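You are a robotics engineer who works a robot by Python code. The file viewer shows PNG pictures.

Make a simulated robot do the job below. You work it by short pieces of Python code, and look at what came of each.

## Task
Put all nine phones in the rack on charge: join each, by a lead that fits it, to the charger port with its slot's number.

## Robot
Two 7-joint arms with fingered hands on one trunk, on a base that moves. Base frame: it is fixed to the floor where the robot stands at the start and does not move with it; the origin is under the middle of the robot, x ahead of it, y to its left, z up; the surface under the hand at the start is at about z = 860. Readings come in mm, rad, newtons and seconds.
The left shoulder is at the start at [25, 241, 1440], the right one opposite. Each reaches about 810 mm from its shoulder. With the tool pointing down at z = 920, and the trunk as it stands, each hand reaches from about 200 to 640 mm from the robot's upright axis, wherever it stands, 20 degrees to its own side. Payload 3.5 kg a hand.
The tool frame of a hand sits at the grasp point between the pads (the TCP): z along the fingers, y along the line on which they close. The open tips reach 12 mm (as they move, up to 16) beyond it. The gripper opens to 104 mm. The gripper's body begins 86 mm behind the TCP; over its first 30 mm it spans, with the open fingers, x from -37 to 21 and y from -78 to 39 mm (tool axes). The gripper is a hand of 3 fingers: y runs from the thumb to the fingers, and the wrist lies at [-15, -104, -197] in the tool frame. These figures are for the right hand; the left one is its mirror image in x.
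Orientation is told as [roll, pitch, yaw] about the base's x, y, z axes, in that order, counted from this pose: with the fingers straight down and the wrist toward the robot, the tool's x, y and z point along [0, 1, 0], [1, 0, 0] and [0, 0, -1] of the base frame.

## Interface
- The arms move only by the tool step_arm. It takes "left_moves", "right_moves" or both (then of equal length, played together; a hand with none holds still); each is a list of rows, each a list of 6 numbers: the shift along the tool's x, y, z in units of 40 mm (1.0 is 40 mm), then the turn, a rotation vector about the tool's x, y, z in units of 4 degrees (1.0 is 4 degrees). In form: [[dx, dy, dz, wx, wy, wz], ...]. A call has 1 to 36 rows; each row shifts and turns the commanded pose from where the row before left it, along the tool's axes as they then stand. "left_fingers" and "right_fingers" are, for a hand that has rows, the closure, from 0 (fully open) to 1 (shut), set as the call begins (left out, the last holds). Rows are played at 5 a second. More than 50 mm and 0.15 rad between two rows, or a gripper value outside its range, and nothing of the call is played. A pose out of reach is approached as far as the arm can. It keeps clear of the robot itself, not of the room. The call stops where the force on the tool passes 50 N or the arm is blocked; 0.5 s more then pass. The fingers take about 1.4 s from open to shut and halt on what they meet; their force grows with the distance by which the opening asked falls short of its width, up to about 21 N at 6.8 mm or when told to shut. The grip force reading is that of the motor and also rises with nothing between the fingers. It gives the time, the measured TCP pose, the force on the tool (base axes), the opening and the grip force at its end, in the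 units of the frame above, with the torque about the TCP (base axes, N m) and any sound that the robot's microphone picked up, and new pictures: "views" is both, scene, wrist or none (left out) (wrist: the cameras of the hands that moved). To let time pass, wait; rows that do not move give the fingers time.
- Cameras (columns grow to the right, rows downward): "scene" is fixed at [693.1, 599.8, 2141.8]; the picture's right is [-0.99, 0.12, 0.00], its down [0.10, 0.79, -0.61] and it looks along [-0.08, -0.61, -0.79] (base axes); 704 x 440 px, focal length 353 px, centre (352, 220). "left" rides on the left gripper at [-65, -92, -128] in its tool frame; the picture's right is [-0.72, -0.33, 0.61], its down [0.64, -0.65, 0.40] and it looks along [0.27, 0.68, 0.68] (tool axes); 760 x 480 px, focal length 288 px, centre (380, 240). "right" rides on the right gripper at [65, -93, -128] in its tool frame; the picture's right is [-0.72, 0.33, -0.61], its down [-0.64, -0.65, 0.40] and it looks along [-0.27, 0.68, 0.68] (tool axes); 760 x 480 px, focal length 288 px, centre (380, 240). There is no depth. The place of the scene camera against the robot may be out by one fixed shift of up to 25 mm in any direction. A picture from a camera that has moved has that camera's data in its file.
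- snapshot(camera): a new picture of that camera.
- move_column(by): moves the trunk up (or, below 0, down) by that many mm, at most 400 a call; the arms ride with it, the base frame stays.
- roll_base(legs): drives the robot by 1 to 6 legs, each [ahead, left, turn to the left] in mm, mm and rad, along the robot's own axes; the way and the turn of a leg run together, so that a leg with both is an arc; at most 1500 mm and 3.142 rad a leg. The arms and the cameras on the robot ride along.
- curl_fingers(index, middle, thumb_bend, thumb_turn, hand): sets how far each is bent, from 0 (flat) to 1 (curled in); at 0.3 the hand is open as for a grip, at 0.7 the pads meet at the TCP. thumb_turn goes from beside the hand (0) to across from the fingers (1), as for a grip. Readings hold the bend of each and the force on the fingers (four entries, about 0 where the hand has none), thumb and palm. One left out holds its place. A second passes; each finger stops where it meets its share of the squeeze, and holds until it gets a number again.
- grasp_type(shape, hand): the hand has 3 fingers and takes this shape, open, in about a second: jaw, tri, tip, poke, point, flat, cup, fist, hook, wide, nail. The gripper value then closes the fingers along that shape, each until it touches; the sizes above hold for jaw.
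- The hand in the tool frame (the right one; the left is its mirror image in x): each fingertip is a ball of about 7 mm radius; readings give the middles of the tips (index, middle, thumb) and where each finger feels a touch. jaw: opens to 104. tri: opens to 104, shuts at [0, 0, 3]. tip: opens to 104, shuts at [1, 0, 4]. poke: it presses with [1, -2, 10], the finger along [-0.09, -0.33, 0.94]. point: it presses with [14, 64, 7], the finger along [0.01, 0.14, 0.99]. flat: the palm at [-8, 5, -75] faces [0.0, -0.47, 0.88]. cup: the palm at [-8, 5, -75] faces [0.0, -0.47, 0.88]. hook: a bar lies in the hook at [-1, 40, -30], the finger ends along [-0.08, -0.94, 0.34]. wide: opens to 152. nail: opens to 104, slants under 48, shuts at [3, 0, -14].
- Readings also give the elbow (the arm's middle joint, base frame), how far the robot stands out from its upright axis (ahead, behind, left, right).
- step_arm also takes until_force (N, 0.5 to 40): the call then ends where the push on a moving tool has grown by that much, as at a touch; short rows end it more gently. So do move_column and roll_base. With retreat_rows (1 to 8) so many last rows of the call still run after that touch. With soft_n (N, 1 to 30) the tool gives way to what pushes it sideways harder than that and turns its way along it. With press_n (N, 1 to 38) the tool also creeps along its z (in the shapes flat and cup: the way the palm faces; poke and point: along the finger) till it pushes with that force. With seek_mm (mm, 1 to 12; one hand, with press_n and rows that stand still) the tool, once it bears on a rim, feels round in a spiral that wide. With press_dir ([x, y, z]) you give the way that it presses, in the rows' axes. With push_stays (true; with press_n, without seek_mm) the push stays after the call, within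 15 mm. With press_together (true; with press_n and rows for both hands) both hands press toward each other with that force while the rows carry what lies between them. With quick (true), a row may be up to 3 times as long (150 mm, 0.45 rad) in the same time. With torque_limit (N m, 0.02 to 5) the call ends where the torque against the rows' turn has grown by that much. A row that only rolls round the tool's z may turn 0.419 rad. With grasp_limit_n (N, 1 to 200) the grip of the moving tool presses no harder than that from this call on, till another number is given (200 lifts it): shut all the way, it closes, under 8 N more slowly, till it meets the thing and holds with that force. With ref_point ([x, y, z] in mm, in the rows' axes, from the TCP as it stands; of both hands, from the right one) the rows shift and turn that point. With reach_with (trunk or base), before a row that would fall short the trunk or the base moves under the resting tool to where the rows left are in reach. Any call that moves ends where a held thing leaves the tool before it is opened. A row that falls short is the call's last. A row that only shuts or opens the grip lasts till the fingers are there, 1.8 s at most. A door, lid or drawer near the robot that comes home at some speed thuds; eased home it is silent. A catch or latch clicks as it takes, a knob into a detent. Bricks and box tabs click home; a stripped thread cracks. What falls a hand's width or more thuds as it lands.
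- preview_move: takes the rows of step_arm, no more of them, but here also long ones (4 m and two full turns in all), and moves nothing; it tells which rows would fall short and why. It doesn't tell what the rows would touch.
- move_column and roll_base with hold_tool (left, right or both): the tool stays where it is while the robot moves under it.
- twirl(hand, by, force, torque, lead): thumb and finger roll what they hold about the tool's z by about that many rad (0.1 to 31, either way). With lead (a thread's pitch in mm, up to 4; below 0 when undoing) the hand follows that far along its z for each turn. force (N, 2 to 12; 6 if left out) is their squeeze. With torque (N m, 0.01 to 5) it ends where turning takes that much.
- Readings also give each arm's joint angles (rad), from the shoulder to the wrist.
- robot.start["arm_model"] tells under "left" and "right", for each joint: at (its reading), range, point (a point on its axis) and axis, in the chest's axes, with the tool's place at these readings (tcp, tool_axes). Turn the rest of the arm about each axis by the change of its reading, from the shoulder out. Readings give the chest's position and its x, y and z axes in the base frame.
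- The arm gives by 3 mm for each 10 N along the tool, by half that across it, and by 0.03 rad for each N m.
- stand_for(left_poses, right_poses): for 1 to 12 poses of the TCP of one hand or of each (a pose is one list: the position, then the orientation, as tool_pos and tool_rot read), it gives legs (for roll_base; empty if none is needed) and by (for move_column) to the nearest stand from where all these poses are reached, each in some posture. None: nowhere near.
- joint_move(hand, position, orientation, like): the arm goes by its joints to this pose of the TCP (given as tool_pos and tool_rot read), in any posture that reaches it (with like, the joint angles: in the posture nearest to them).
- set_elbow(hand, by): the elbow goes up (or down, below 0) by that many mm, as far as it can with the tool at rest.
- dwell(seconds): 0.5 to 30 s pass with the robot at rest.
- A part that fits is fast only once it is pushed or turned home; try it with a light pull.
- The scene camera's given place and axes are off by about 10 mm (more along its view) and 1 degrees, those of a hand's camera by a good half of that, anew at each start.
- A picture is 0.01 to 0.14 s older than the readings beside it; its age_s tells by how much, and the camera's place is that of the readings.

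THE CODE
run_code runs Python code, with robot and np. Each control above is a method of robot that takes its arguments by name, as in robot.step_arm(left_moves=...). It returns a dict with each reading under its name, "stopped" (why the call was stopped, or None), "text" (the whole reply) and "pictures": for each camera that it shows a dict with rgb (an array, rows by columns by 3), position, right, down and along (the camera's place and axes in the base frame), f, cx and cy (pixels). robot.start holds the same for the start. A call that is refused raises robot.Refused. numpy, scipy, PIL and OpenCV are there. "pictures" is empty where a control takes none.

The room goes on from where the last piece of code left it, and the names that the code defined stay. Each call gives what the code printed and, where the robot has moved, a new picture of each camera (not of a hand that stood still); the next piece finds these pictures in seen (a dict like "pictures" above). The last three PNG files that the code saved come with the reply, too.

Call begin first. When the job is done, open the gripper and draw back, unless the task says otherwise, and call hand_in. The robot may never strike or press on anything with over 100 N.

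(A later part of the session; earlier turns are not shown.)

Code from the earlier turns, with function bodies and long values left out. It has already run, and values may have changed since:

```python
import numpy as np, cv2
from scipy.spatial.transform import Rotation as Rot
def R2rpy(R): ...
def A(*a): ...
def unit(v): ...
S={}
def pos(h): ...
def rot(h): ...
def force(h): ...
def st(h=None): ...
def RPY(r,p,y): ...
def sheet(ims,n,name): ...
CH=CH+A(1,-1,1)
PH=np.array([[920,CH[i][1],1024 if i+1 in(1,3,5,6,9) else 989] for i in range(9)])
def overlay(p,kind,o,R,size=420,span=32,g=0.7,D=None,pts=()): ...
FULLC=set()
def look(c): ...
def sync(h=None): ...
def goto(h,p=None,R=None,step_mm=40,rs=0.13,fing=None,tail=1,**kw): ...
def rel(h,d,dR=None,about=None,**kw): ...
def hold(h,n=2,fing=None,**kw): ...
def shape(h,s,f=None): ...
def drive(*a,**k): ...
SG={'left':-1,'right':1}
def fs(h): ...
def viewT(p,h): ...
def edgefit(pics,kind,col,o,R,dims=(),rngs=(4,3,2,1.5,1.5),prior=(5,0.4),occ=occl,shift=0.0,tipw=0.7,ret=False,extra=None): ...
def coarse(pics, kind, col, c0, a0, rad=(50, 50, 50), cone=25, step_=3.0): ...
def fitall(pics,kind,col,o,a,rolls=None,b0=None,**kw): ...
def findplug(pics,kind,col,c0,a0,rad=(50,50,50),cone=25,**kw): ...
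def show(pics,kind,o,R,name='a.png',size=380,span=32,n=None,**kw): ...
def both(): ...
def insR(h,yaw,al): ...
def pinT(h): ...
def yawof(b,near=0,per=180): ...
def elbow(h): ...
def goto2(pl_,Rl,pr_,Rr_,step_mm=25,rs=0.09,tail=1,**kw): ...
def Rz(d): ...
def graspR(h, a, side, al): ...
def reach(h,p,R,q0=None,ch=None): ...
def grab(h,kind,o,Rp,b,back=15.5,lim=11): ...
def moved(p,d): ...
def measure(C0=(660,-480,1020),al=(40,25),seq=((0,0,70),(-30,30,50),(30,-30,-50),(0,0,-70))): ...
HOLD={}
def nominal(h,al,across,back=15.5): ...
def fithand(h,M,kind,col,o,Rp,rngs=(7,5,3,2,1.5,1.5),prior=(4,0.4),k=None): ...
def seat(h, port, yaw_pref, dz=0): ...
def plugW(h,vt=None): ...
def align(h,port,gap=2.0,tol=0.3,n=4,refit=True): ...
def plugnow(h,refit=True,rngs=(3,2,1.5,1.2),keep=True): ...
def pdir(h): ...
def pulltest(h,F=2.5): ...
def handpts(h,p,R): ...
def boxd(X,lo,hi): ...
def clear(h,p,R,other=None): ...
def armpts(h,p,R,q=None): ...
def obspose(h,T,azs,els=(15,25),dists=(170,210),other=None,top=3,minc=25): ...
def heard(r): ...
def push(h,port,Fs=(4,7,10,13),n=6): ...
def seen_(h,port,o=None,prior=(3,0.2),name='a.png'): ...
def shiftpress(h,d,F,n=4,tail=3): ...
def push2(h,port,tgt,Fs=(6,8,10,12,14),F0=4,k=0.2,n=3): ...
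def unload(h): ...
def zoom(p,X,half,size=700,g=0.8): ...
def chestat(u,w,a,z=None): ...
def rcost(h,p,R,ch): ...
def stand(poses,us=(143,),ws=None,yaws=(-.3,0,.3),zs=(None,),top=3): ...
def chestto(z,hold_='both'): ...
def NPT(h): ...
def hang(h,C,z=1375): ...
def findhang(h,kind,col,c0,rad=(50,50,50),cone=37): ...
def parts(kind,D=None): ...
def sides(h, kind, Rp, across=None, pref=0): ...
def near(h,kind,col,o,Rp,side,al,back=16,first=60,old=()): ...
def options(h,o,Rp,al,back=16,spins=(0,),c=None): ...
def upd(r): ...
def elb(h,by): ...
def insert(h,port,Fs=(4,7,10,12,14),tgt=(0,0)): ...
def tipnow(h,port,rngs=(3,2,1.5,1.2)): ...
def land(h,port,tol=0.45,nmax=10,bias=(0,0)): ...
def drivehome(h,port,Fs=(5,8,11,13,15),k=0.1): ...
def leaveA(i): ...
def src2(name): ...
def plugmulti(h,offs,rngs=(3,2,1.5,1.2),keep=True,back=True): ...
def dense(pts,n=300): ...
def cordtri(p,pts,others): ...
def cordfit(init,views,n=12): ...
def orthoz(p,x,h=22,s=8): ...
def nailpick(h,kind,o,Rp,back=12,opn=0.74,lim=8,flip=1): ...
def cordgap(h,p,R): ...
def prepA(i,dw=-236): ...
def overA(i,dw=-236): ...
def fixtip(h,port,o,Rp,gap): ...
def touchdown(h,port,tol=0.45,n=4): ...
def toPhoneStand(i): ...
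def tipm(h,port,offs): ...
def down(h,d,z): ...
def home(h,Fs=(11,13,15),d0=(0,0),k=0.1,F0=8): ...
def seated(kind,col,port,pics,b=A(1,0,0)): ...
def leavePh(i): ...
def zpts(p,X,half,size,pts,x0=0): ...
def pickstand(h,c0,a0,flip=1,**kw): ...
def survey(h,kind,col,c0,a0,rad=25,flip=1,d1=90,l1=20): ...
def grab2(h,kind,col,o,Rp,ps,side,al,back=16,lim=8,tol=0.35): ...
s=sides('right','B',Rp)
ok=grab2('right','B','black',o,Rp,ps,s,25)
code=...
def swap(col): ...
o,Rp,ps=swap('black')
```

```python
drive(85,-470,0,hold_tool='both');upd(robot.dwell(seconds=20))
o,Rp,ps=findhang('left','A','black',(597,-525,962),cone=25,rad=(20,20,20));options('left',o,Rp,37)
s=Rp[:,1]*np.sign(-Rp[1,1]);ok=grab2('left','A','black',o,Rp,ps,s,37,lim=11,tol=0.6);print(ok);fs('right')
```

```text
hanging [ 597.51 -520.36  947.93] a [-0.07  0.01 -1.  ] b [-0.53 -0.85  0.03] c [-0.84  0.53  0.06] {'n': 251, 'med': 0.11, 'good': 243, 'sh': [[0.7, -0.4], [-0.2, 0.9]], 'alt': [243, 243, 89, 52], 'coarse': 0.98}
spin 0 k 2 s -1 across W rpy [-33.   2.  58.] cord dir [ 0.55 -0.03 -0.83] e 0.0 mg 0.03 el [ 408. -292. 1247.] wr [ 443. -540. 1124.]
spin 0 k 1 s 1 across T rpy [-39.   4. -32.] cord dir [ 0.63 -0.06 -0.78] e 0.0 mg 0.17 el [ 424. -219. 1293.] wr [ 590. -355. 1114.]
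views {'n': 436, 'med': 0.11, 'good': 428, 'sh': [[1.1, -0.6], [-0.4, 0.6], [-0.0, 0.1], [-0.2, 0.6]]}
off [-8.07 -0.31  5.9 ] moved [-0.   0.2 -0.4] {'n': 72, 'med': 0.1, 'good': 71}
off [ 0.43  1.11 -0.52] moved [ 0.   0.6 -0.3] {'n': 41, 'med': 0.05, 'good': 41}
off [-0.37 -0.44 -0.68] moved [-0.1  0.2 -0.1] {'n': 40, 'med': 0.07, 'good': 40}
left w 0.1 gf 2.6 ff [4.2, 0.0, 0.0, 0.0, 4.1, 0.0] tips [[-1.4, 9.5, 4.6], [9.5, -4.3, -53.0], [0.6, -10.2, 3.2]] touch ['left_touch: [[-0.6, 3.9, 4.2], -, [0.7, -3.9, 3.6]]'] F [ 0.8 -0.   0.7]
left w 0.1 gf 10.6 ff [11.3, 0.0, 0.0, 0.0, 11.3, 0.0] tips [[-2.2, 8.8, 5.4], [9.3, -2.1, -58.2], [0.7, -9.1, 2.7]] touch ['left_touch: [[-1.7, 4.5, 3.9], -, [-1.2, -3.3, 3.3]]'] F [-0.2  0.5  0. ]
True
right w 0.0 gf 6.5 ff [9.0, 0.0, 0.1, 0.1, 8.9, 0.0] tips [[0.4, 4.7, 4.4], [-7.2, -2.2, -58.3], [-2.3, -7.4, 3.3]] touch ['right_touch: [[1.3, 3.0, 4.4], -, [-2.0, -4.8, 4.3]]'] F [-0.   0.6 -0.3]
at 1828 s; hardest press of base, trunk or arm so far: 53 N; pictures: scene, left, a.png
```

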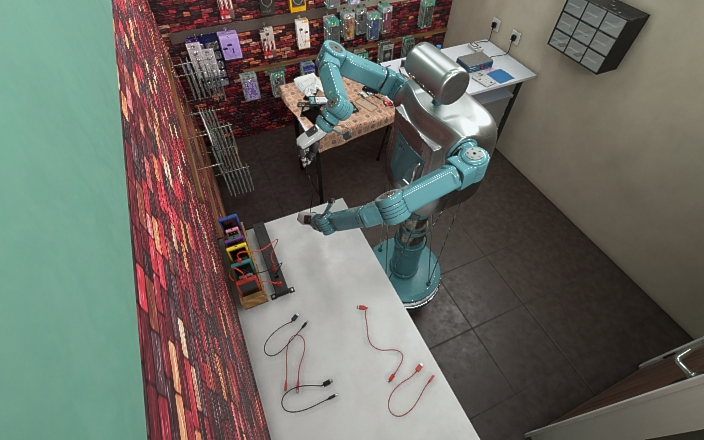

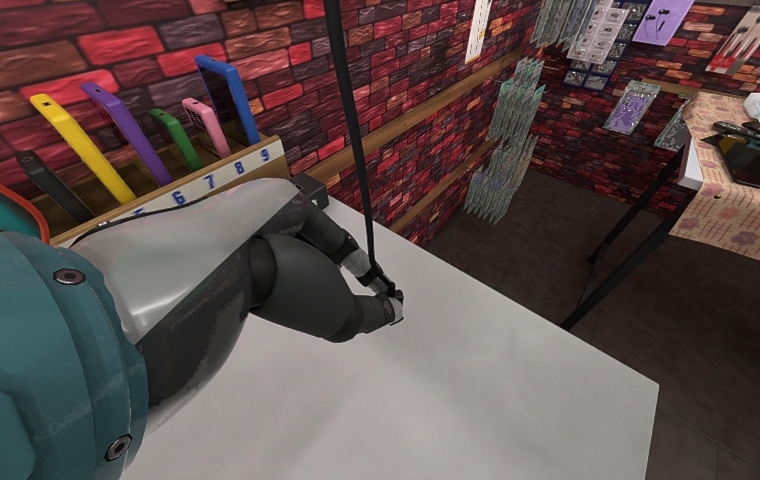

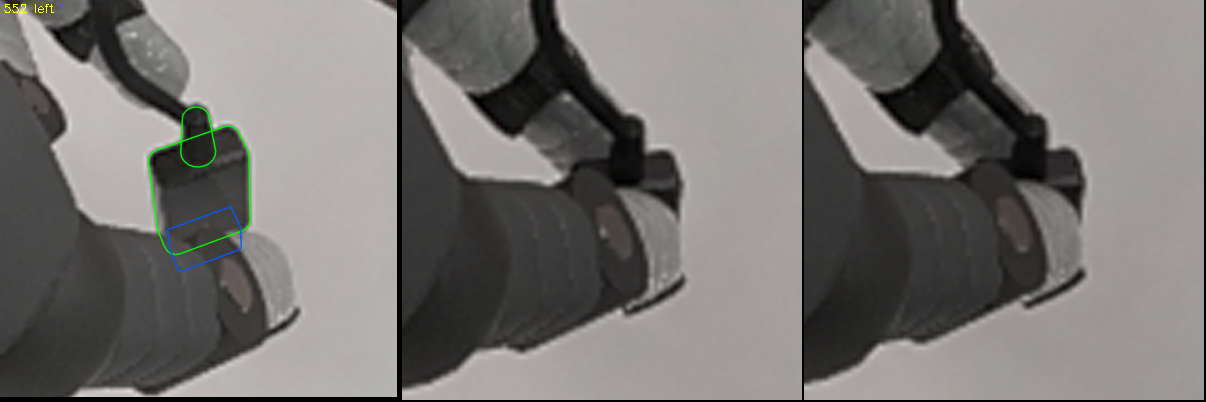

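```python
code='''
def sidebyside(i,kind,col,al=(37,25)):
    w0=min(-500,CH[i][1]-100);w0=max(w0,-560)
    goto2((600,w0+50,990),insR('left',-15,42),(640,w0-85,1170),RPY(15,-5,5),step_mm=15,rs=0.07,tail=0)
    goto2((635,w0+80,1010),insR('left',0,40),(655,w0-70,1070),insR('right',0,25),step_mm=15,rs=0.07)
    chestto(1220);drive(120,w0,0,hold_tool='both');print(elbow('left').round(),elbow('right').round())
    M=measure(C0=(660,w0,1020),seq=((0,0,-70),(25,25,-50),(-30,-30,40),(0,0,70)))
    I=fithand('left',M,'A',col,*nominal('left',al[0],'T',16))+fithand('right',M,kind,col,*nominal('right',al[1],'W',16))
    sheet(I,4,'a.png');fs('left');fs('right');return M
'''
open('lib44.py','w').write(code);exec(code)
M=sidebyside(3,'B','black')
```

```text
[ 411.  -93. 1292.] [ 422. -937. 1265.]
left o [11.43  1.15 20.39] al 44.5 tilt_y 2.2 b [-0.7  -0.12  0.7 ] pinch in plug [-20.14  -2.73   2.24] {'n': 311, 'med': 0.18, 'good': 238, 'sh': [[-0.7, 0.2], [-0.7, -0.1], [0.1, 0.3], [0.5, -0.1]]}
right o [-7.29 -0.18 19.91] al 25.5 tilt_y 3.4 b [0.28 0.96 0.07] pinch in plug [-17.76  -0.21  -0.26] {'n': 199, 'med': 0.21, 'good': 154, 'sh': [[-0.4, -0.2], [0.2, -0.0], [0.2, 0.1], [0.3, 0.4]]}
left w 0.1 gf 11.1 ff [11.6, 0.0, 0.0, 0.1, 11.7, 0.0] tips [[-1.8, 8.4, 5.1], [8.9, -2.7, -58.4], [-1.0, -8.9, 3.8]] touch ['left_touch: [[-1.5, 4.1, 4.8], -, [-0.3, -4.2, 4.3]]'] F [-0.2 -0.   0. ]
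right w 0.0 gf 7.1 ff [9.1, 0.1, 0.0, 0.0, 9.1, 0.0] tips [[1.3, 4.2, 4.4], [-7.2, -2.2, -58.3], [-2.9, -7.1, 3.2]] touch ['right_touch: [[0.0, 3.5, 4.1], -, [-2.6, -6.2, 2.6]]'] F [-0.5  0.3 -0.6]
at 1845 s; hardest press of base, trunk or arm so far: 53 N; pictures: scene, right, left, a.png
```

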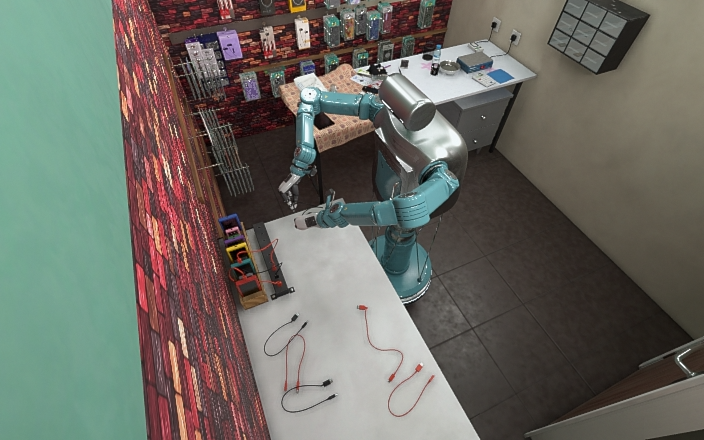

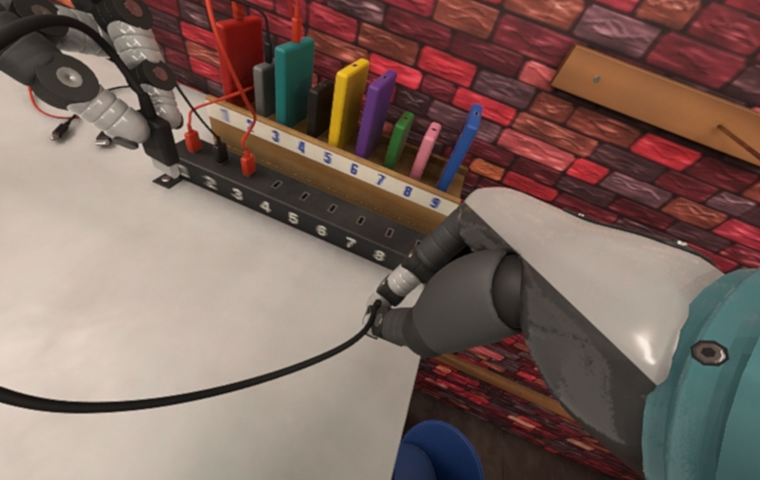

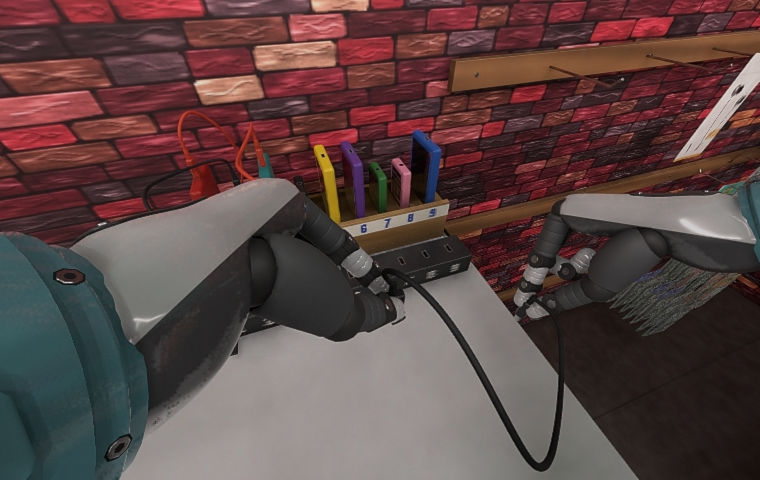

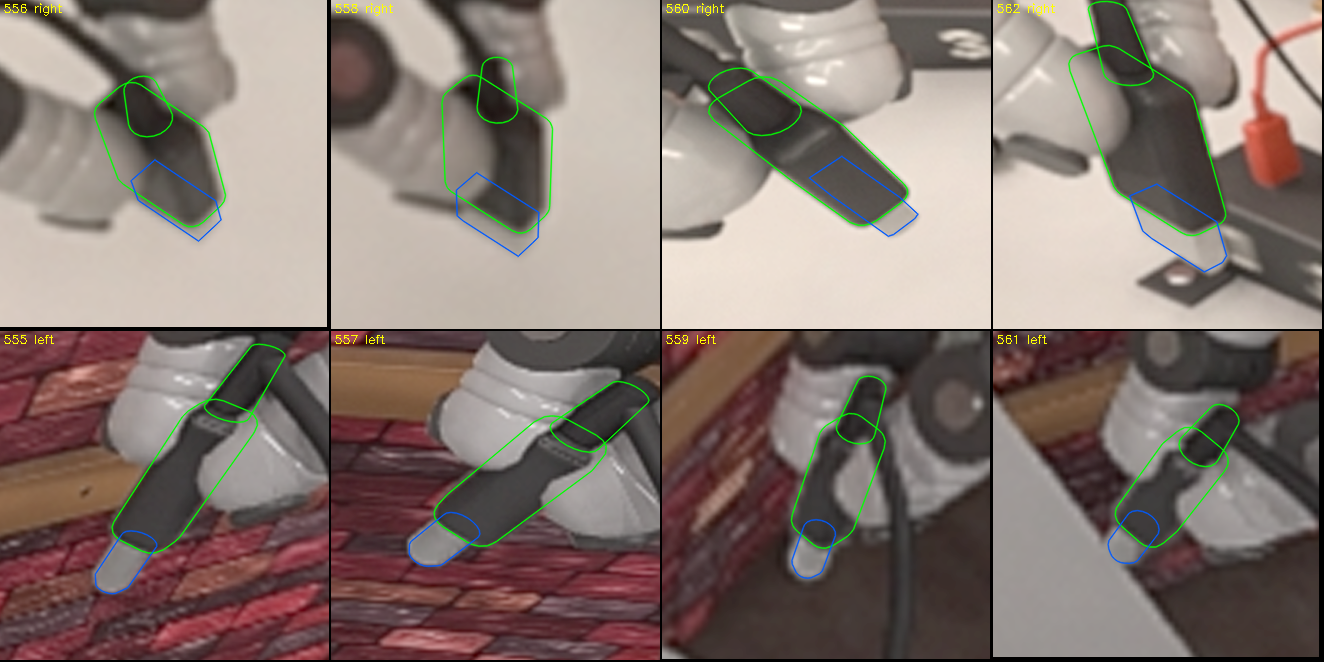

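```python
code='''
def pathA(i,dw=-236,sw=65):
    w=CH[i][1];p,R=seat('left',CH[i],90,45);po,Ro=A(745,w+dw,950),RPY(10,-50,10)
    return [((690,w-sw,1020),insR('left',30,40),(670,w+dw-30,1010),RPY(20,-20,5)),((740,w-sw-5,1000),insR('left',62,42),(705,w+dw-55,970),RPY(15,-38,8)),(p+A(-15,-sw,8),R,po+A(-10,-sw+10,0),Ro),(p,R,po,Ro)]
def checkA(W):
    ql=np.array(S['left_joint angles']);qr=np.array(S['right_joint angles'])
    for a,b,c,d in W:
        rl=reach('left',a,b,ql);rr=reach('right',c,d,qr);ql,qr=rl['q'],rr['q']
        print('L',rl['e'],rl['mg'],rl['el'],cordgap('left',A(*a),b),'R',rr['e'],rr['mg'],rr['el'],'clear',round(clear('right',A(*c),d,armpts('left',A(*a),b,ql))),'dist',round(np.linalg.norm(A(*a)-A(*c))))
def overA(i,W):
    for k,w_ in enumerate(W):
        r=goto2(*w_,step_mm=15 if k<3 else 6,rs=0.07,**({'until_force':3} if k==3 else {}))
        if r['stopped']:raise RuntimeError('stopped')
        if k in(1,3) and elbow('left')[2]<1070:elb('left',float(1090-elbow('left')[2]))
    o,Rp,ps,info=plugnow('left',rngs=(5,3,2,1.5,1.2),keep=False);print(o-CH[i],info,elbow('left').round(),elbow('right').round())
    show(ps,'A',o,Rp,size=480,span=40,pts=[CH[i]]);fs('left');fs('right');return o,Rp
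'''
open('lib45.py','w').write(code);exec(code)
i=3;drive(141,CH[i][1]-215,-0.05,hold_tool='both');W=pathA(i);checkA(W);print(reach('left',*seat('left',CH[i],90,0)))
```

```text
L 0.0 0.35 [ 418. -179. 1256.] {2: 129, 3: 61} R 0.0 0.47 [  442. -1042.  1210.] clear 130 dist 202
L 0.0 0.06 [ 484. -267. 1238.] {2: 119, 3: 40} R 0.0 0.58 [  427. -1050.  1148.] clear 101 dist 226
L 0.0 0.03 [ 504. -373. 1141.] {2: 107, 3: 34} R 0.0 0.72 [  429. -1028.  1112.] clear 80 dist 234
L 0.0 0.07 [ 497. -326. 1142.] {2: 41, 3: -5} R 0.0 0.73 [ 449. -981. 1103.] clear 38 dist 244
{'e': 0.0, 'mg': 0.03, 'j': 6, 'q': array([ 1.35,  0.34, -1.57,  1.2 ,  0.43, -1.67,  2.97]), 'el': array([ 492., -336., 1121.]), 'wr': array([ 675., -538., 1054.])}
at 1849 s; hardest press of base, trunk or arm so far: 53 N; pictures: scene
```

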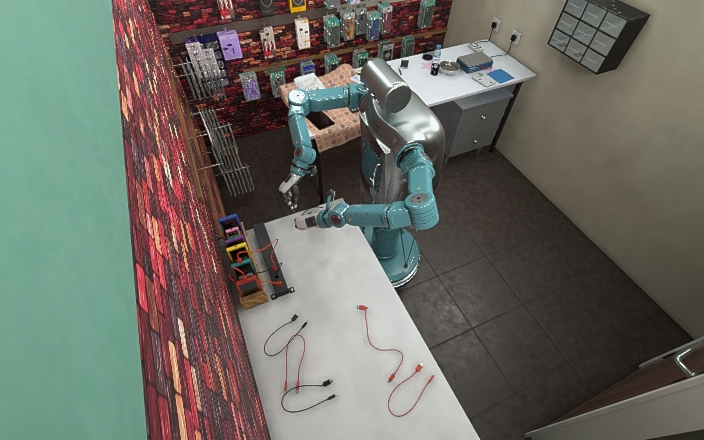

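```python
elb('left',-140);elb('right',-60);checkA(W);print(reach('left',*seat('left',CH[i],90,0)))
```

```text
elbow left [ 345. -130. 1172.] [ 1.22  1.23 -1.09  2.03  1.33 -0.76  1.09]
elbow right [ 474. -957. 1153.] [ 1.46  0.3  -1.5   1.75  0.74 -1.14  1.66]
L 0.0 0.35 [ 395. -176. 1119.] {2: 129, 3: 61} R 0.0 0.47 [  432. -1047.  1154.] clear 130 dist 202
L 0.0 0.28 [ 450. -265. 1083.] {2: 119, 3: 40} R 0.0 0.58 [  406. -1055.  1100.] clear 101 dist 226
L 0.0 0.09 [ 484. -386. 1082.] {2: 107, 3: 34} R 0.0 0.77 [  401. -1033.  1065.] clear 80 dist 234
L 0.0 0.18 [ 477. -340. 1080.] {2: 41, 3: -5} R 0.0 0.82 [ 422. -986. 1056.] clear 38 dist 244
{'e': 0.0, 'mg': 0.27, 'j': 5, 'q': array([ 1.08,  0.28, -1.07,  1.21, -0.01, -1.73,  2.69]), 'el': array([ 467., -351., 1058.]), 'wr': array([ 675., -538., 1054.])}
at 1852 s; hardest press of base, trunk or arm so far: 53 N; pictures: scene
```

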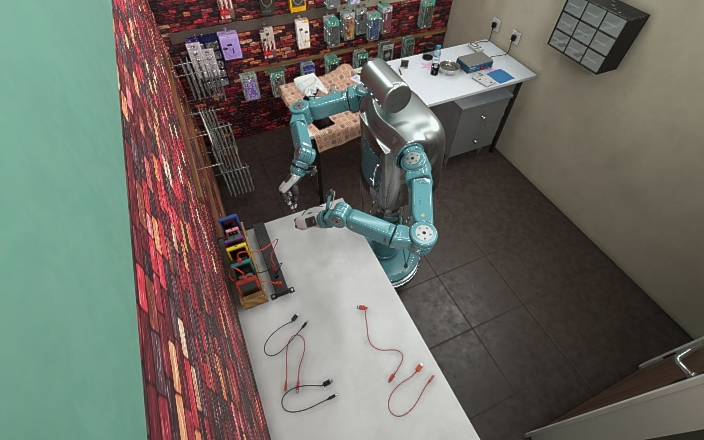

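```python
o,Rp=overA(i,W);st()
```

```text
[ 0.95 -0.76 43.99] {'n': 87, 'med': 0.17, 'good': 71, 'dpin': [-0.8, -1.0, -0.3], 'da': [-1.1, -2.7, -3.4], 'nloc': (94, 383)} [ 479. -340. 1080.] [ 419. -985. 1051.]
left w 0.1 gf 11.3 ff [11.9, 0.0, 0.0, 0.1, 12.1, 0.0] tips [[-1.4, 6.8, 3.8], [8.9, -2.7, -58.4], [0.2, -10.6, 2.9]] touch ['left_touch: [[-0.3, 3.1, 3.3], -, [-1.0, -5.1, 3.7]]'] F [ 0.8 -0.6  0.2]
right w 0.0 gf 6.8 ff [9.6, 0.1, 0.1, 0.0, 9.6, 0.0] tips [[1.3, 4.2, 4.4], [-7.2, -2.2, -58.3], [-2.7, -6.5, 2.9]] touch ['right_touch: [[0.6, 2.1, 4.3], -, [-1.7, -6.4, 3.3]]'] F [-0.1  0.2  1.1]
left p [ 810.45 -421.36  964.  ] rpy [-44.8   2.2  96.9] F [ 0.8 -0.6  0.2] w 0.1 gf 11.3 q [ 1.16  0.32 -1.1   1.29  0.06 -1.82  2.67]
right p [ 743.51 -656.42  949.6 ] rpy [ 10.1 -50.1   9.6] F [-0.1  0.2  1.1] w 0.0 gf 6.8 q [ 1.08  0.41 -1.52  1.63 -0.65 -0.89  1.86]
base [ 140.61 -634.13   -0.05] chest [ 180.47 -637.2  1218.8 ] t 1862.3 stopped None
at 1862 s; hardest press of base, trunk or arm so far: 53 N; pictures: scene, right, left, a.png
```

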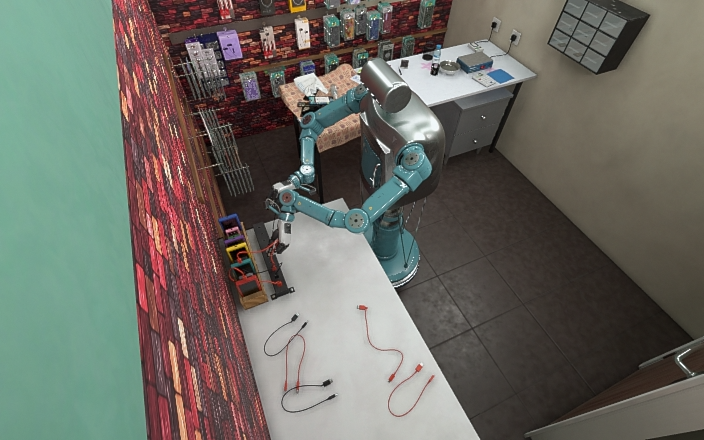

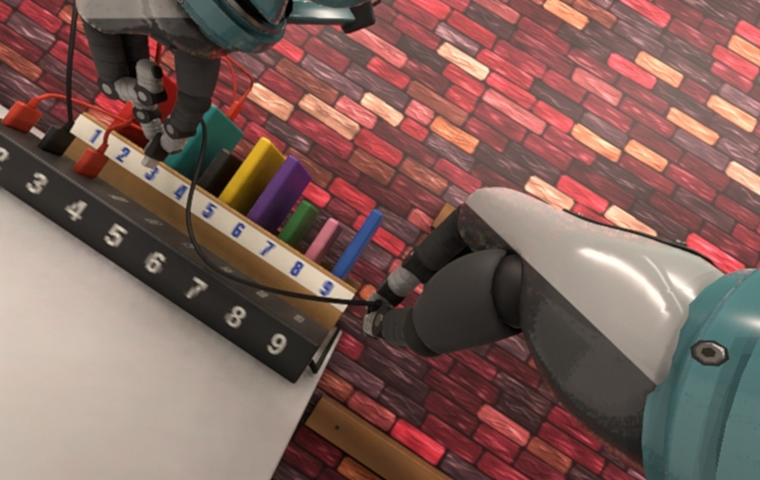

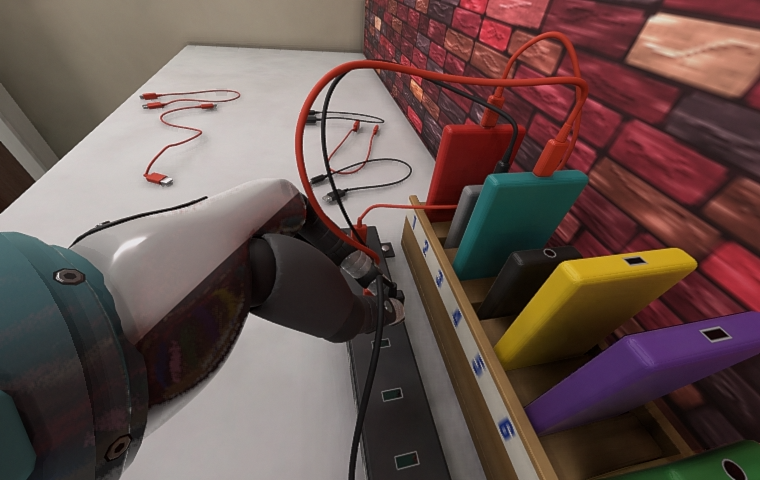

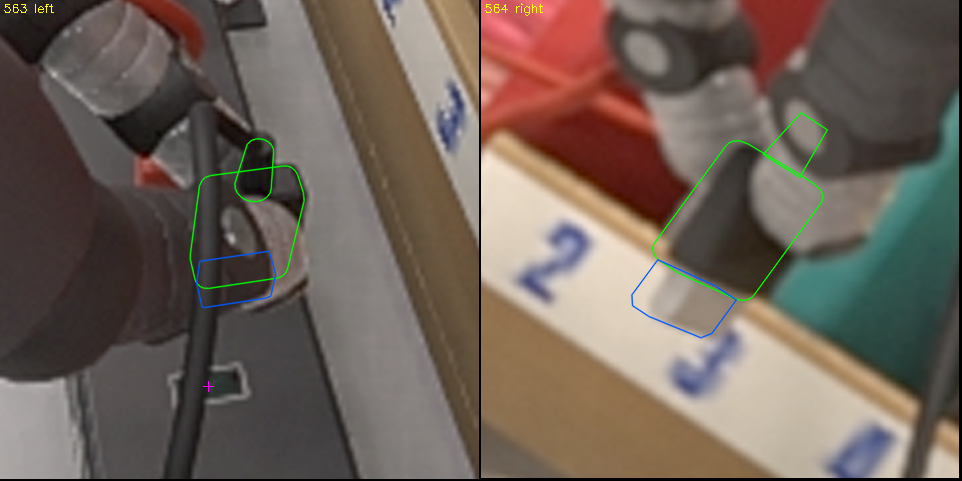

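```python
code='''
def refit(h,offs,angs=(-10,0,10,20),slide=(0,)):
    o_='left' if h=='right' else 'right';H=HOLD[h];V=[];tot=A(0,0,0)
    for d in offs:
        if np.any(d):rel(o_,A(*d)-tot,step_mm=15,tail=3);tot=A(*d)
        a,b=both();V.append((a,b) if h=='left' else (b,a))
    if np.any(tot):rel(o_,-tot,step_mm=15,tail=3)
    Q=[viewT(V[0][0],h)]+[viewT(v[1],h) for v in V];res=[];T=np.array(S[h+'_fingertips']);pc=(T[0]+T[2])/2
    for an in angs:
      for sl in slide:
        dR=Rot.from_rotvec([0,-SG[h]*np.radians(an),0]).as_matrix();o0=pc+dR@(H['o']+sl*H['R'][:,0]-pc);Ra=dR@H['R'];pp=Ra.T@(pc-o0)
        def extra(o2,R2):
            rv=Rot.from_matrix(R2@Ra.T).as_rotvec();return np.r_[(o2+R2@pp-pc)/1.5,rv@Ra[:,0]/0.1,rv@np.cross(Ra[:,0],[0,1,0])/0.08,rv[1]/0.2]
        try:o,Rp,info=edgefit(Q,H['kind'],H['col'],o0,Ra,prior=(9,1),rngs=(5,3,2,1.5,1.2),extra=extra);res.append((info['good'],o,Rp,info,an))
        except Exception as e:print(e)
    res.sort(key=lambda x:-x[0]);_,o,Rp,info,an=res[0];H['o'],H['R']=o,Rp;a=Rp[:,0]
    print(h,'al %.1f tilt_y %.1f'%(np.degrees(np.arctan2(-SG[h]*a[0],a[2])),np.degrees(np.arcsin(a[1]))),'pinch in plug',Rp.T@(pc-o),info,[(r[0],r[4]) for r in res])
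    o,Rp=plugW(h,V[0][0]['vt']);return o,Rp,[V[0][0]]+[v[1] for v in V]
'''
open('lib46.py','w').write(code);exec(code)
OFA=[(0,0,0),(35,0,8),(-40,30,0)]
for d in OFA:print(round(clear('right',pos('right')+A(*d),rot('right'),armpts('left',pos('left'),rot('left'),np.array(S['left_joint angles'])))))
o,Rp,ps=refit('left',OFA);print(o-CH[i],Rp[:,0],Rp[:,1]);show(ps,'A',o,Rp,size=350,span=28);fs('left');fs('right')
```

```text
39
23
59
left al 43.7 tilt_y -0.0 pinch in plug [-19.82  -3.51   1.55] {'n': 204, 'med': 0.14, 'good': 168} [(168, 0), (167, -10), (167, 10), (68, 20)]
[ 1.59 -2.28 44.87] [ 0.02 -0.04 -1.  ] [1.   0.09 0.02]
left w 0.1 gf 11.3 ff [11.9, 0.0, 0.1, 0.0, 12.0, 0.0] tips [[-1.4, 6.8, 3.8], [8.9, -2.7, -58.4], [0.2, -10.6, 2.9]] touch ['left_touch: [[-0.9, 3.1, 4.4], -, [-1.4, -5.2, 4.3]]'] F [ 0.3  0.2 -0.2]
right w 0.0 gf 7.4 ff [9.6, 0.0, 0.0, 0.1, 9.6, 0.0] tips [[1.3, 4.2, 4.4], [-7.2, -2.2, -58.3], [-2.7, -6.5, 2.9]] touch ['right_touch: [[1.2, 2.6, 3.5], -, [-1.9, -5.4, 2.8]]'] F [-0.6 -0.9 -0.2]
at 1867 s; hardest press of base, trunk or arm so far: 53 N; pictures: scene, a.png
```

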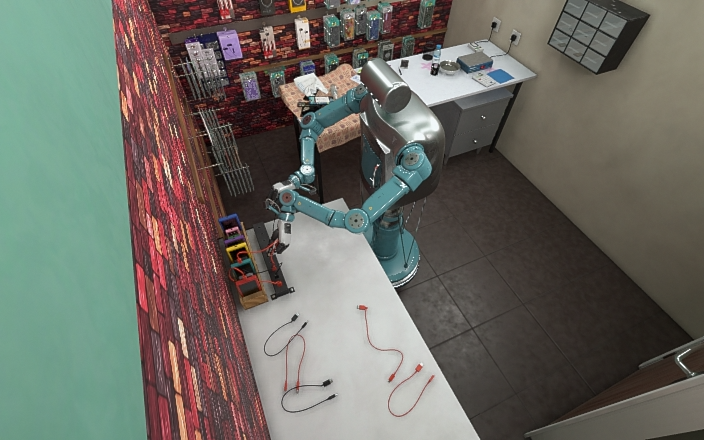

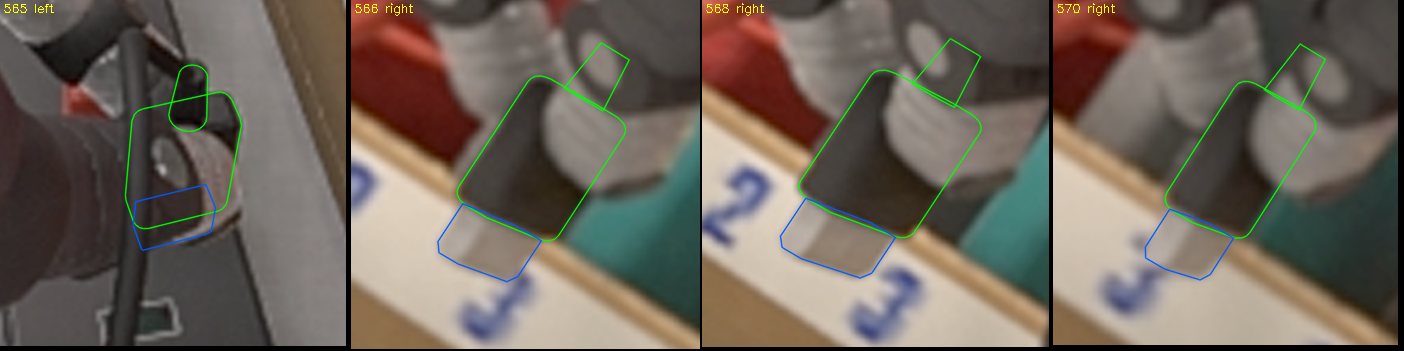

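```python
rel('left',(-1.5,2.2,-20),step_mm=6,until_force=3,tail=2)
o,Rp=plugW('left',look('left')['vt']);fixtip('left',CH[i],o,Rp,4.0)
e,o,Rp,ps=tipm('left',CH[i],OFA);show(ps,'A',o,Rp,size=450,span=26,pts=[CH[i]]);fs('right')
```

```text
tip [0.72 0.43 4.25] axis [0.01 0.  ] b [1.   0.01] good 167 / 198 dpin [-0.1, -0.2, -0.2] F [ 0.3 -0.3 -0.5]
right w 0.0 gf 6.9 ff [9.6, 0.0, 0.0, 0.0, 9.5, 0.0] tips [[1.3, 4.2, 4.4], [-7.2, -2.2, -58.3], [-2.7, -6.5, 2.9]] touch ['right_touch: [[0.8, 2.5, 4.0], -, [-2.3, -5.9, 3.1]]'] F [ 0.  -0.3 -0.7]
at 1875 s; hardest press of base, trunk or arm so far: 53 N; pictures: scene, left, a.png
```

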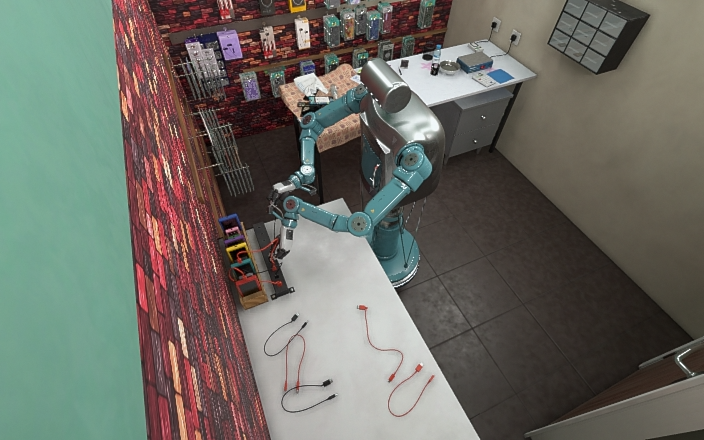

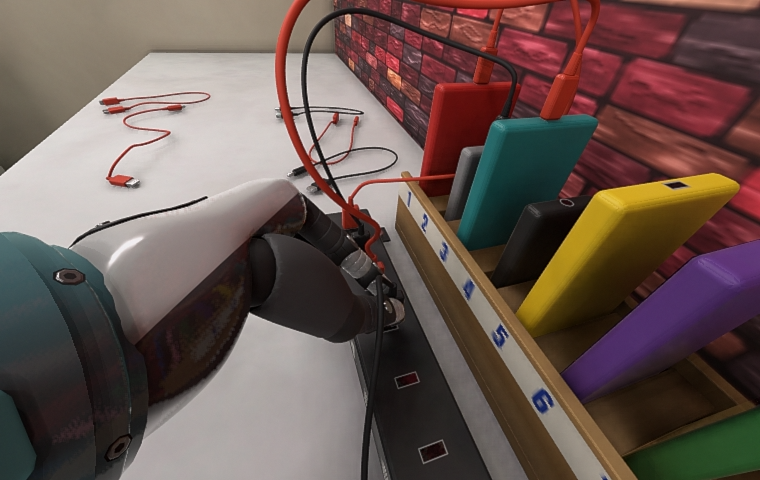

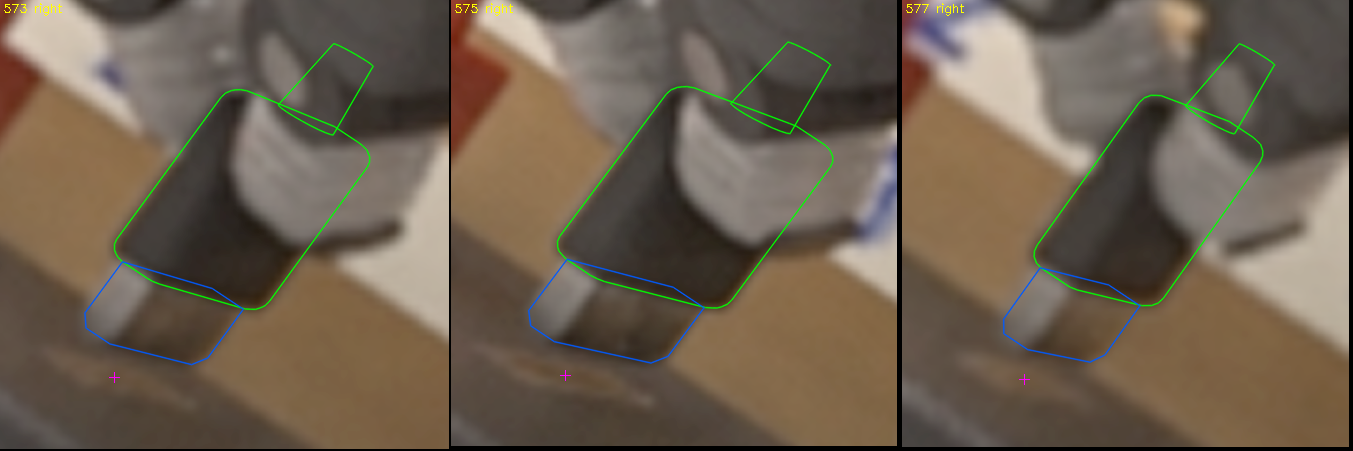

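```python
rel('left',(-0.65,-0.4,-2.5),step_mm=3,tail=2)
e,o,Rp,ps=tipm('left',CH[i],OFA)
down('left',-e*0.8,e[2]);e,o,Rp,ps=tipm('left',CH[i],OFA);show(ps,'A',o,Rp,size=450,span=26,pts=[CH[i]])
```

```text
tip [-1.25 -0.51  1.89] axis [-0.01 -0.01] b [1.   0.01] good 182 / 205 dpin [0.1, 0.1, 0.0] F [ 0.7 -0.4  0.8]
tip [ 1.07  0.06 -0.29] axis [ 0.03 -0.01] b [1.   0.01] good 162 / 192 dpin [-0.3, -0.0, -0.2] F [ 0.1 -0.8  2. ]
at 1889 s; hardest press of base, trunk or arm so far: 53 N; pictures: scene, left, a.png
```

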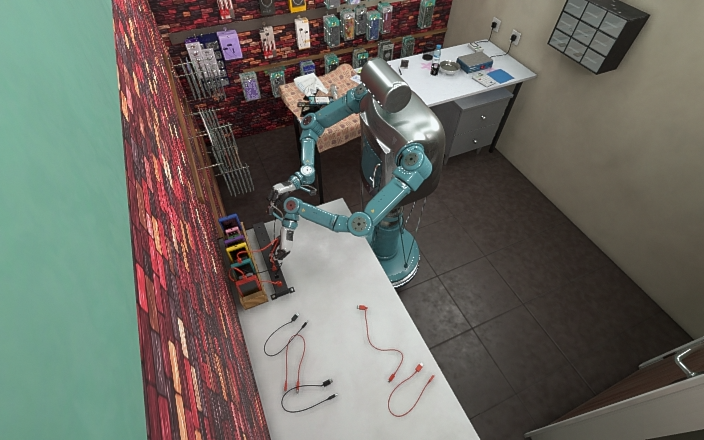

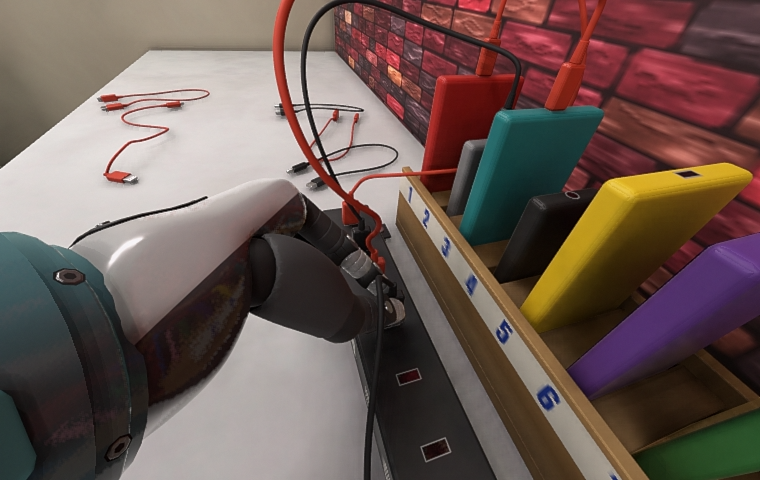

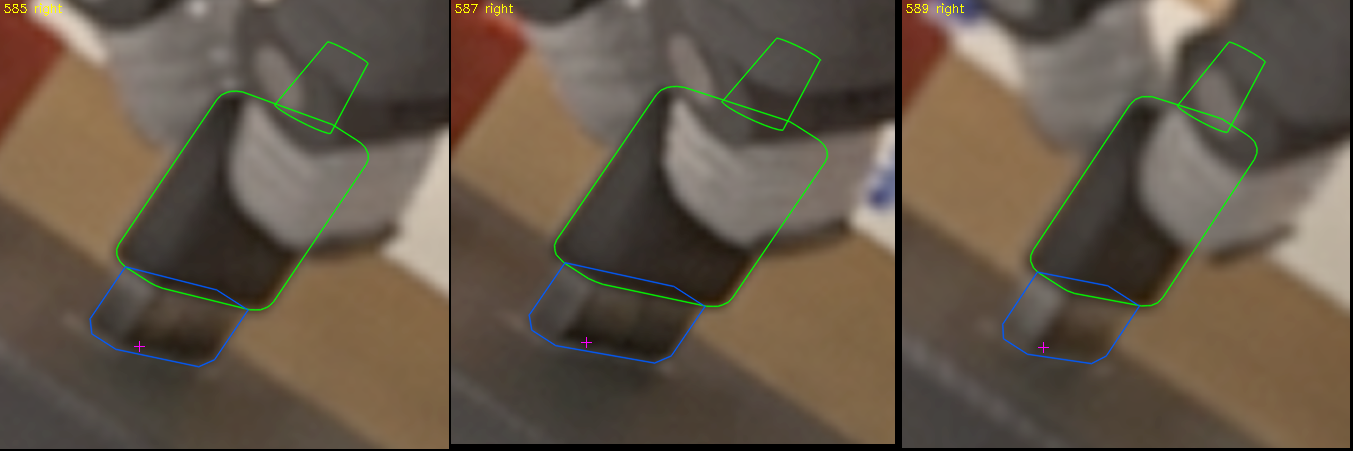

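```python
code='''
def plugmulti(h,offs,rngs=(3,2,1.5,1.2),keep=True,back=True):
    o_='left' if h=='right' else 'right';H=HOLD[h];V=[];tot=A(0,0,0)
    for d in offs:
        if np.any(d):rel(o_,A(*d)-tot,step_mm=15,tail=3);tot=A(*d)
        a,b=both();V.append((a,b) if h=='left' else (b,a))
    if back and np.any(tot):rel(o_,-tot,step_mm=15,tail=3)
    vt=(np.mean([v[0]['vt'][0] for v in V],0),Rot.from_matrix([v[0]['vt'][1] for v in V]).mean().as_matrix())
    for v in V:v[1]['hands']=dict(v[1]['hands']);v[1]['hands'][h]=vt
    o0,Ra=H['o'],H['R'];pp=Ra.T@(pinT(h)-o0)
    def extra(o2,R2):
        rv=Rot.from_matrix(R2@Ra.T).as_rotvec();return np.r_[(o2+R2@pp-pinT(h))/1.0,rv@Ra[:,0]/0.06,rv@np.cross(Ra[:,0],[0,1,0])/0.06,rv[1]/0.1]
    o,Rp,info=edgefit([viewT(V[0][0],h)]+[viewT(v[1],h) for v in V],H['kind'],H['col'],o0,Ra,prior=(9,1),rngs=rngs,extra=extra)
    info['dpin']=(o+Rp@pp-pinT(h)).round(1).tolist();info['nloc']=[v[1]['nloc'] for v in V];info['vt']=[(v[0]['vt'][0]-vt[0]).round(1).tolist() for v in V]
    if keep:H['o'],H['R']=o,Rp
    print('  vt scatter',info['vt'],'own nloc',V[0][0]['nloc'],'vt-pos',(vt[0]-pos(h)).round(1))
    return (*plugW(h,vt),[v[1] for v in V],info)
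'''
open('lib47.py','w').write(code);exec(code)
e,o,Rp,ps=tipm('left',CH[i],OFA);fs('right')
sheet([zoom(p,CH[i]+A(0,0,2),13,450,g=0.6) for p in ps],3,'a.png')
```

```text
vt scatter [[-0.1, -0.0, 0.0], [0.1, -0.0, -0.0], [0.0, 0.0, -0.0]] own nloc 54 vt-pos [0.6 0.  0.3]
tip [ 0.61  0.04 -0.87] axis [ 0.01 -0.02] b [1.   0.01] good 152 / 163 dpin [0.1, -0.2, 0.0] F [-0.9 -0.1  1. ]
right w 0.0 gf 6.9 ff [9.3, 0.1, 0.0, 0.0, 9.3, 0.1] tips [[3.7, 4.5, 4.0], [-7.2, -2.2, -58.3], [-1.4, -7.2, 3.1]] touch ['right_touch: [[2.3, 3.1, 4.9], -, [-1.3, -4.8, 3.9]]'] F [-0.3 -0.1 -1.1]
at 1893 s; hardest press of base, trunk or arm so far: 53 N; pictures: scene, a.png
```

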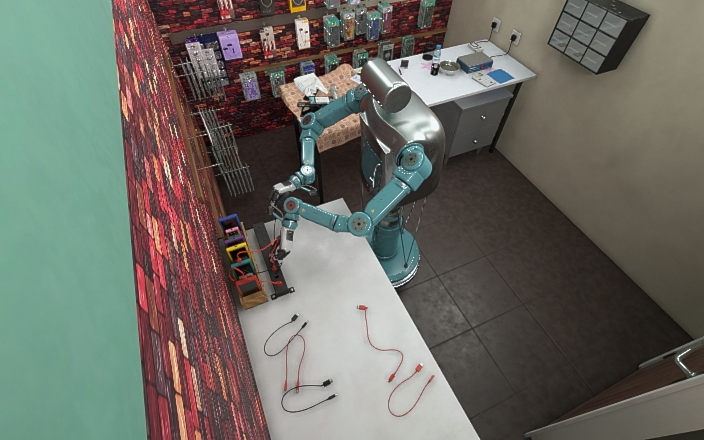

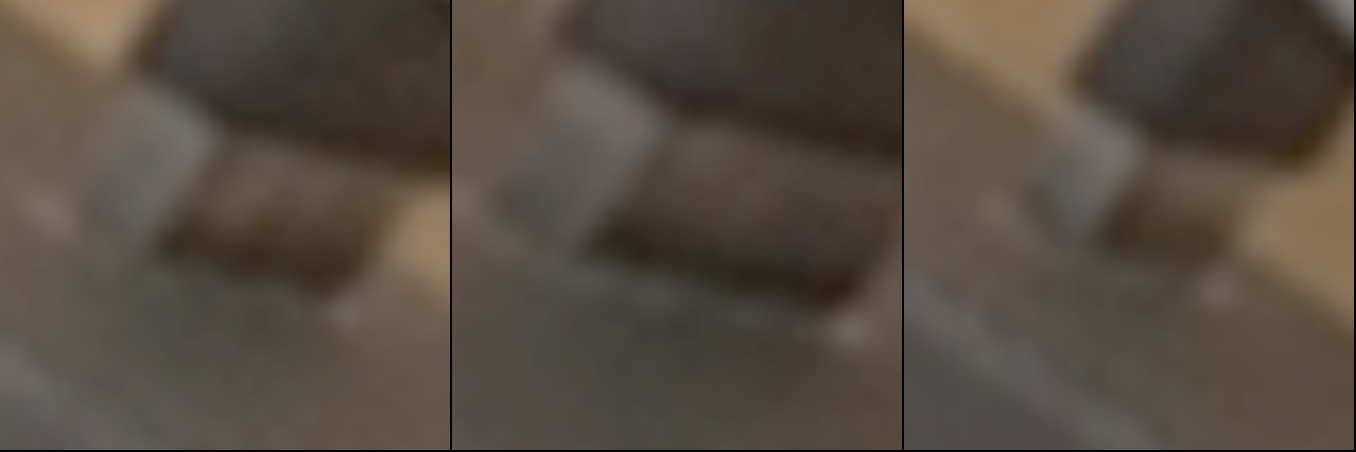

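```python
ok=home('left',Fs=(5,8),F0=2.5);fs('left')
e,o,Rp,ps=tipm('left',CH[i],OFA[:1])
if not ok and e[2]<-1.5:ok=home('left',Fs=(11,13,15),d0=np.clip(Rp[:2,0]*15,-1,1))
print(ok);fs('left');fs('right');a,b=both();sheet([zoom(a,CH[i]+A(0,0,12),35,500),zoom(b,CH[i]+A(0,0,12),25,500,g=0.6)],2,'a.png')
```

```text
push 5 F [-0.4 -0.7  5.2] pos [ 808.8 -417.2  924.9] None
push 8 F [-1.2 -0.2  6.6] pos [ 808.9 -417.4  921.7] None
left w 0.1 gf 10.9 ff [13.1, 0.0, 0.0, 0.1, 13.5, 0.0] tips [[-1.4, 6.8, 3.8], [8.9, -2.7, -58.4], [-1.0, -9.9, 4.0]] touch ['left_touch: [[-1.5, 3.2, 4.2], -, [-1.0, -5.6, 4.0]]'] F [-1.2 -0.2  6.6]
  vt scatter [[0.0, 0.0, 0.0]] own nloc 45 vt-pos [ 0.8 -1.2  1.2]
tip [ 0.17 -0.02 -3.13] axis [ 0.02 -0.04] b [1.   0.04] good 61 / 63 dpin [-0.7, 0.3, -0.4] F [-1.2 -0.2  6.6]
push 11 F [-2.3  0.1 10. ] pos [ 809.2 -419.   921.3] None
SOUND ['heard: snap']
push 13 F [-0.1  0.8 10.7] pos [ 808.6 -418.9  918.1] None
True
left w 0.1 gf 11.6 ff [13.9, 0.0, 0.1, 0.1, 13.6, 0.0] tips [[-1.4, 6.8, 3.8], [8.9, -2.7, -58.4], [-1.7, -10.2, 2.4]] touch ['left_touch: [[-0.4, 2.8, 3.9], -, [-2.9, -5.3, 3.9]]'] F [-0.2  0.4  9.2]
right w 0.0 gf 6.9 ff [9.3, 0.0, 0.0, 0.0, 9.3, 0.0] tips [[3.7, 4.5, 4.0], [-7.2, -2.2, -58.3], [-1.4, -7.2, 3.1]] touch ['right_touch: [[2.5, 3.2, 4.2], -, [-1.2, -5.5, 3.3]]'] F [ 0.2  0.8 -0.6]
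at 1900 s; hardest press of base, trunk or arm so far: 53 N; pictures: scene, left, a.png
```

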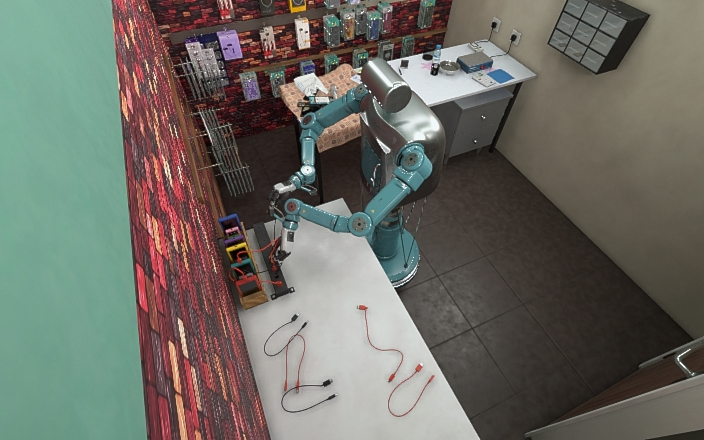

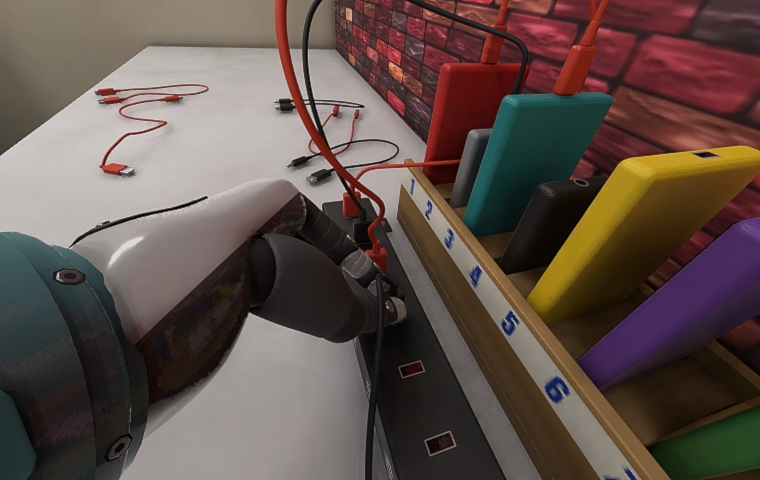

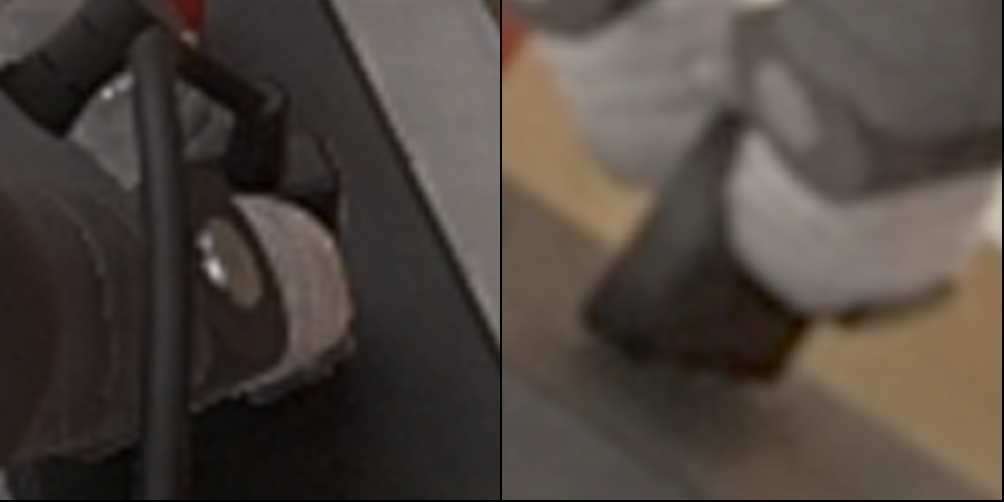

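```python
code='''
def leaveA(i,col):
    unload('left');rel('left',(0,0,1.8),tail=2);print('pull',force('left').round(1));rel('left',(0,0,-1.3))
    hold('left',3,0.80);sync('left')
    for d,s in(((-30,0,10),5),((-45,0,12),8)):
        r=rel('left',d,step_mm=s,until_force=3)
        if r['stopped']:raise RuntimeError('stopped')
    FULLC.add(i+1);sync('left');a,b=both();seated('A',col,CH[i],[a,b])
def toPhoneStand(i):
    w=CH[i][1]
    goto('left',(680,w+20,990),RPY(-40,-10,60),step_mm=15,rs=0.08,tail=0);goto('left',(620,w+110,1060),RPY(-25,-10,0),step_mm=20,rs=0.1)
    goto('right',(745,w-150,1040),insR('right',0,24),step_mm=12,rs=0.06)
    drive(143,w+25,0.22,hold_tool='right');chestto(1170);st()
    p,R=seat('right',PH[i],0,0);print(reach('right',p,R),np.degrees(R2rpy(R)).round(),cordgap('right',p,R))
'''
open('lib48.py','w').write(code);exec(code)
leaveA(3,'black');toPhoneStand(3);fs('right')
```

```text
pull [ 0.1 -0.8 -1.9]
seated [0.26 0.2  0.23] [ 0.01 -0.01] {'n': 129, 'med': 0.12, 'good': 121}
left p [ 520.23   48.19 1062.2 ] rpy [-24.9 -10.   15.5] F [ 0.7  0.1 -0.9] w 22.5 gf 0.1 q [ 1.21  1.7  -0.93  2.16  1.58 -0.73  0.69]
right p [ 743.72 -566.74 1038.2 ] rpy [24.1  0.2 -0.1] F [0.8 0.2 0. ] w 0.0 gf 7.0 q [ 1.43  1.23 -1.05  1.93  1.26 -1.13  1.07]
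base [ 142.58 -393.51    0.22] chest [ 196.86 -381.54 1170.2 ] t 1927.7 stopped None
{'e': 0.0, 'mg': 0.61, 'j': 3, 'q': array([ 1.63,  0.34, -1.12,  0.65,  1.24, -1.03,  0.62]), 'el': array([ 571., -622., 1151.]), 'wr': array([ 829., -520., 1187.])} [25.  3. -0.] {2: 67, 3: 45}
right w 0.0 gf 7.0 ff [11.6, 0.0, 0.0, 0.1, 10.5, 0.1] tips [[2.9, 0.6, 3.5], [-7.2, -2.2, -58.3], [-5.9, -7.6, 2.8]] touch ['right_touch: [[1.9, -0.9, 3.8], -, [-4.7, -6.4, 3.8]]'] F [0.8 0.2 0. ]
at 1928 s; hardest press of base, trunk or arm so far: 53 N; pictures: scene, right, left, a.png
```

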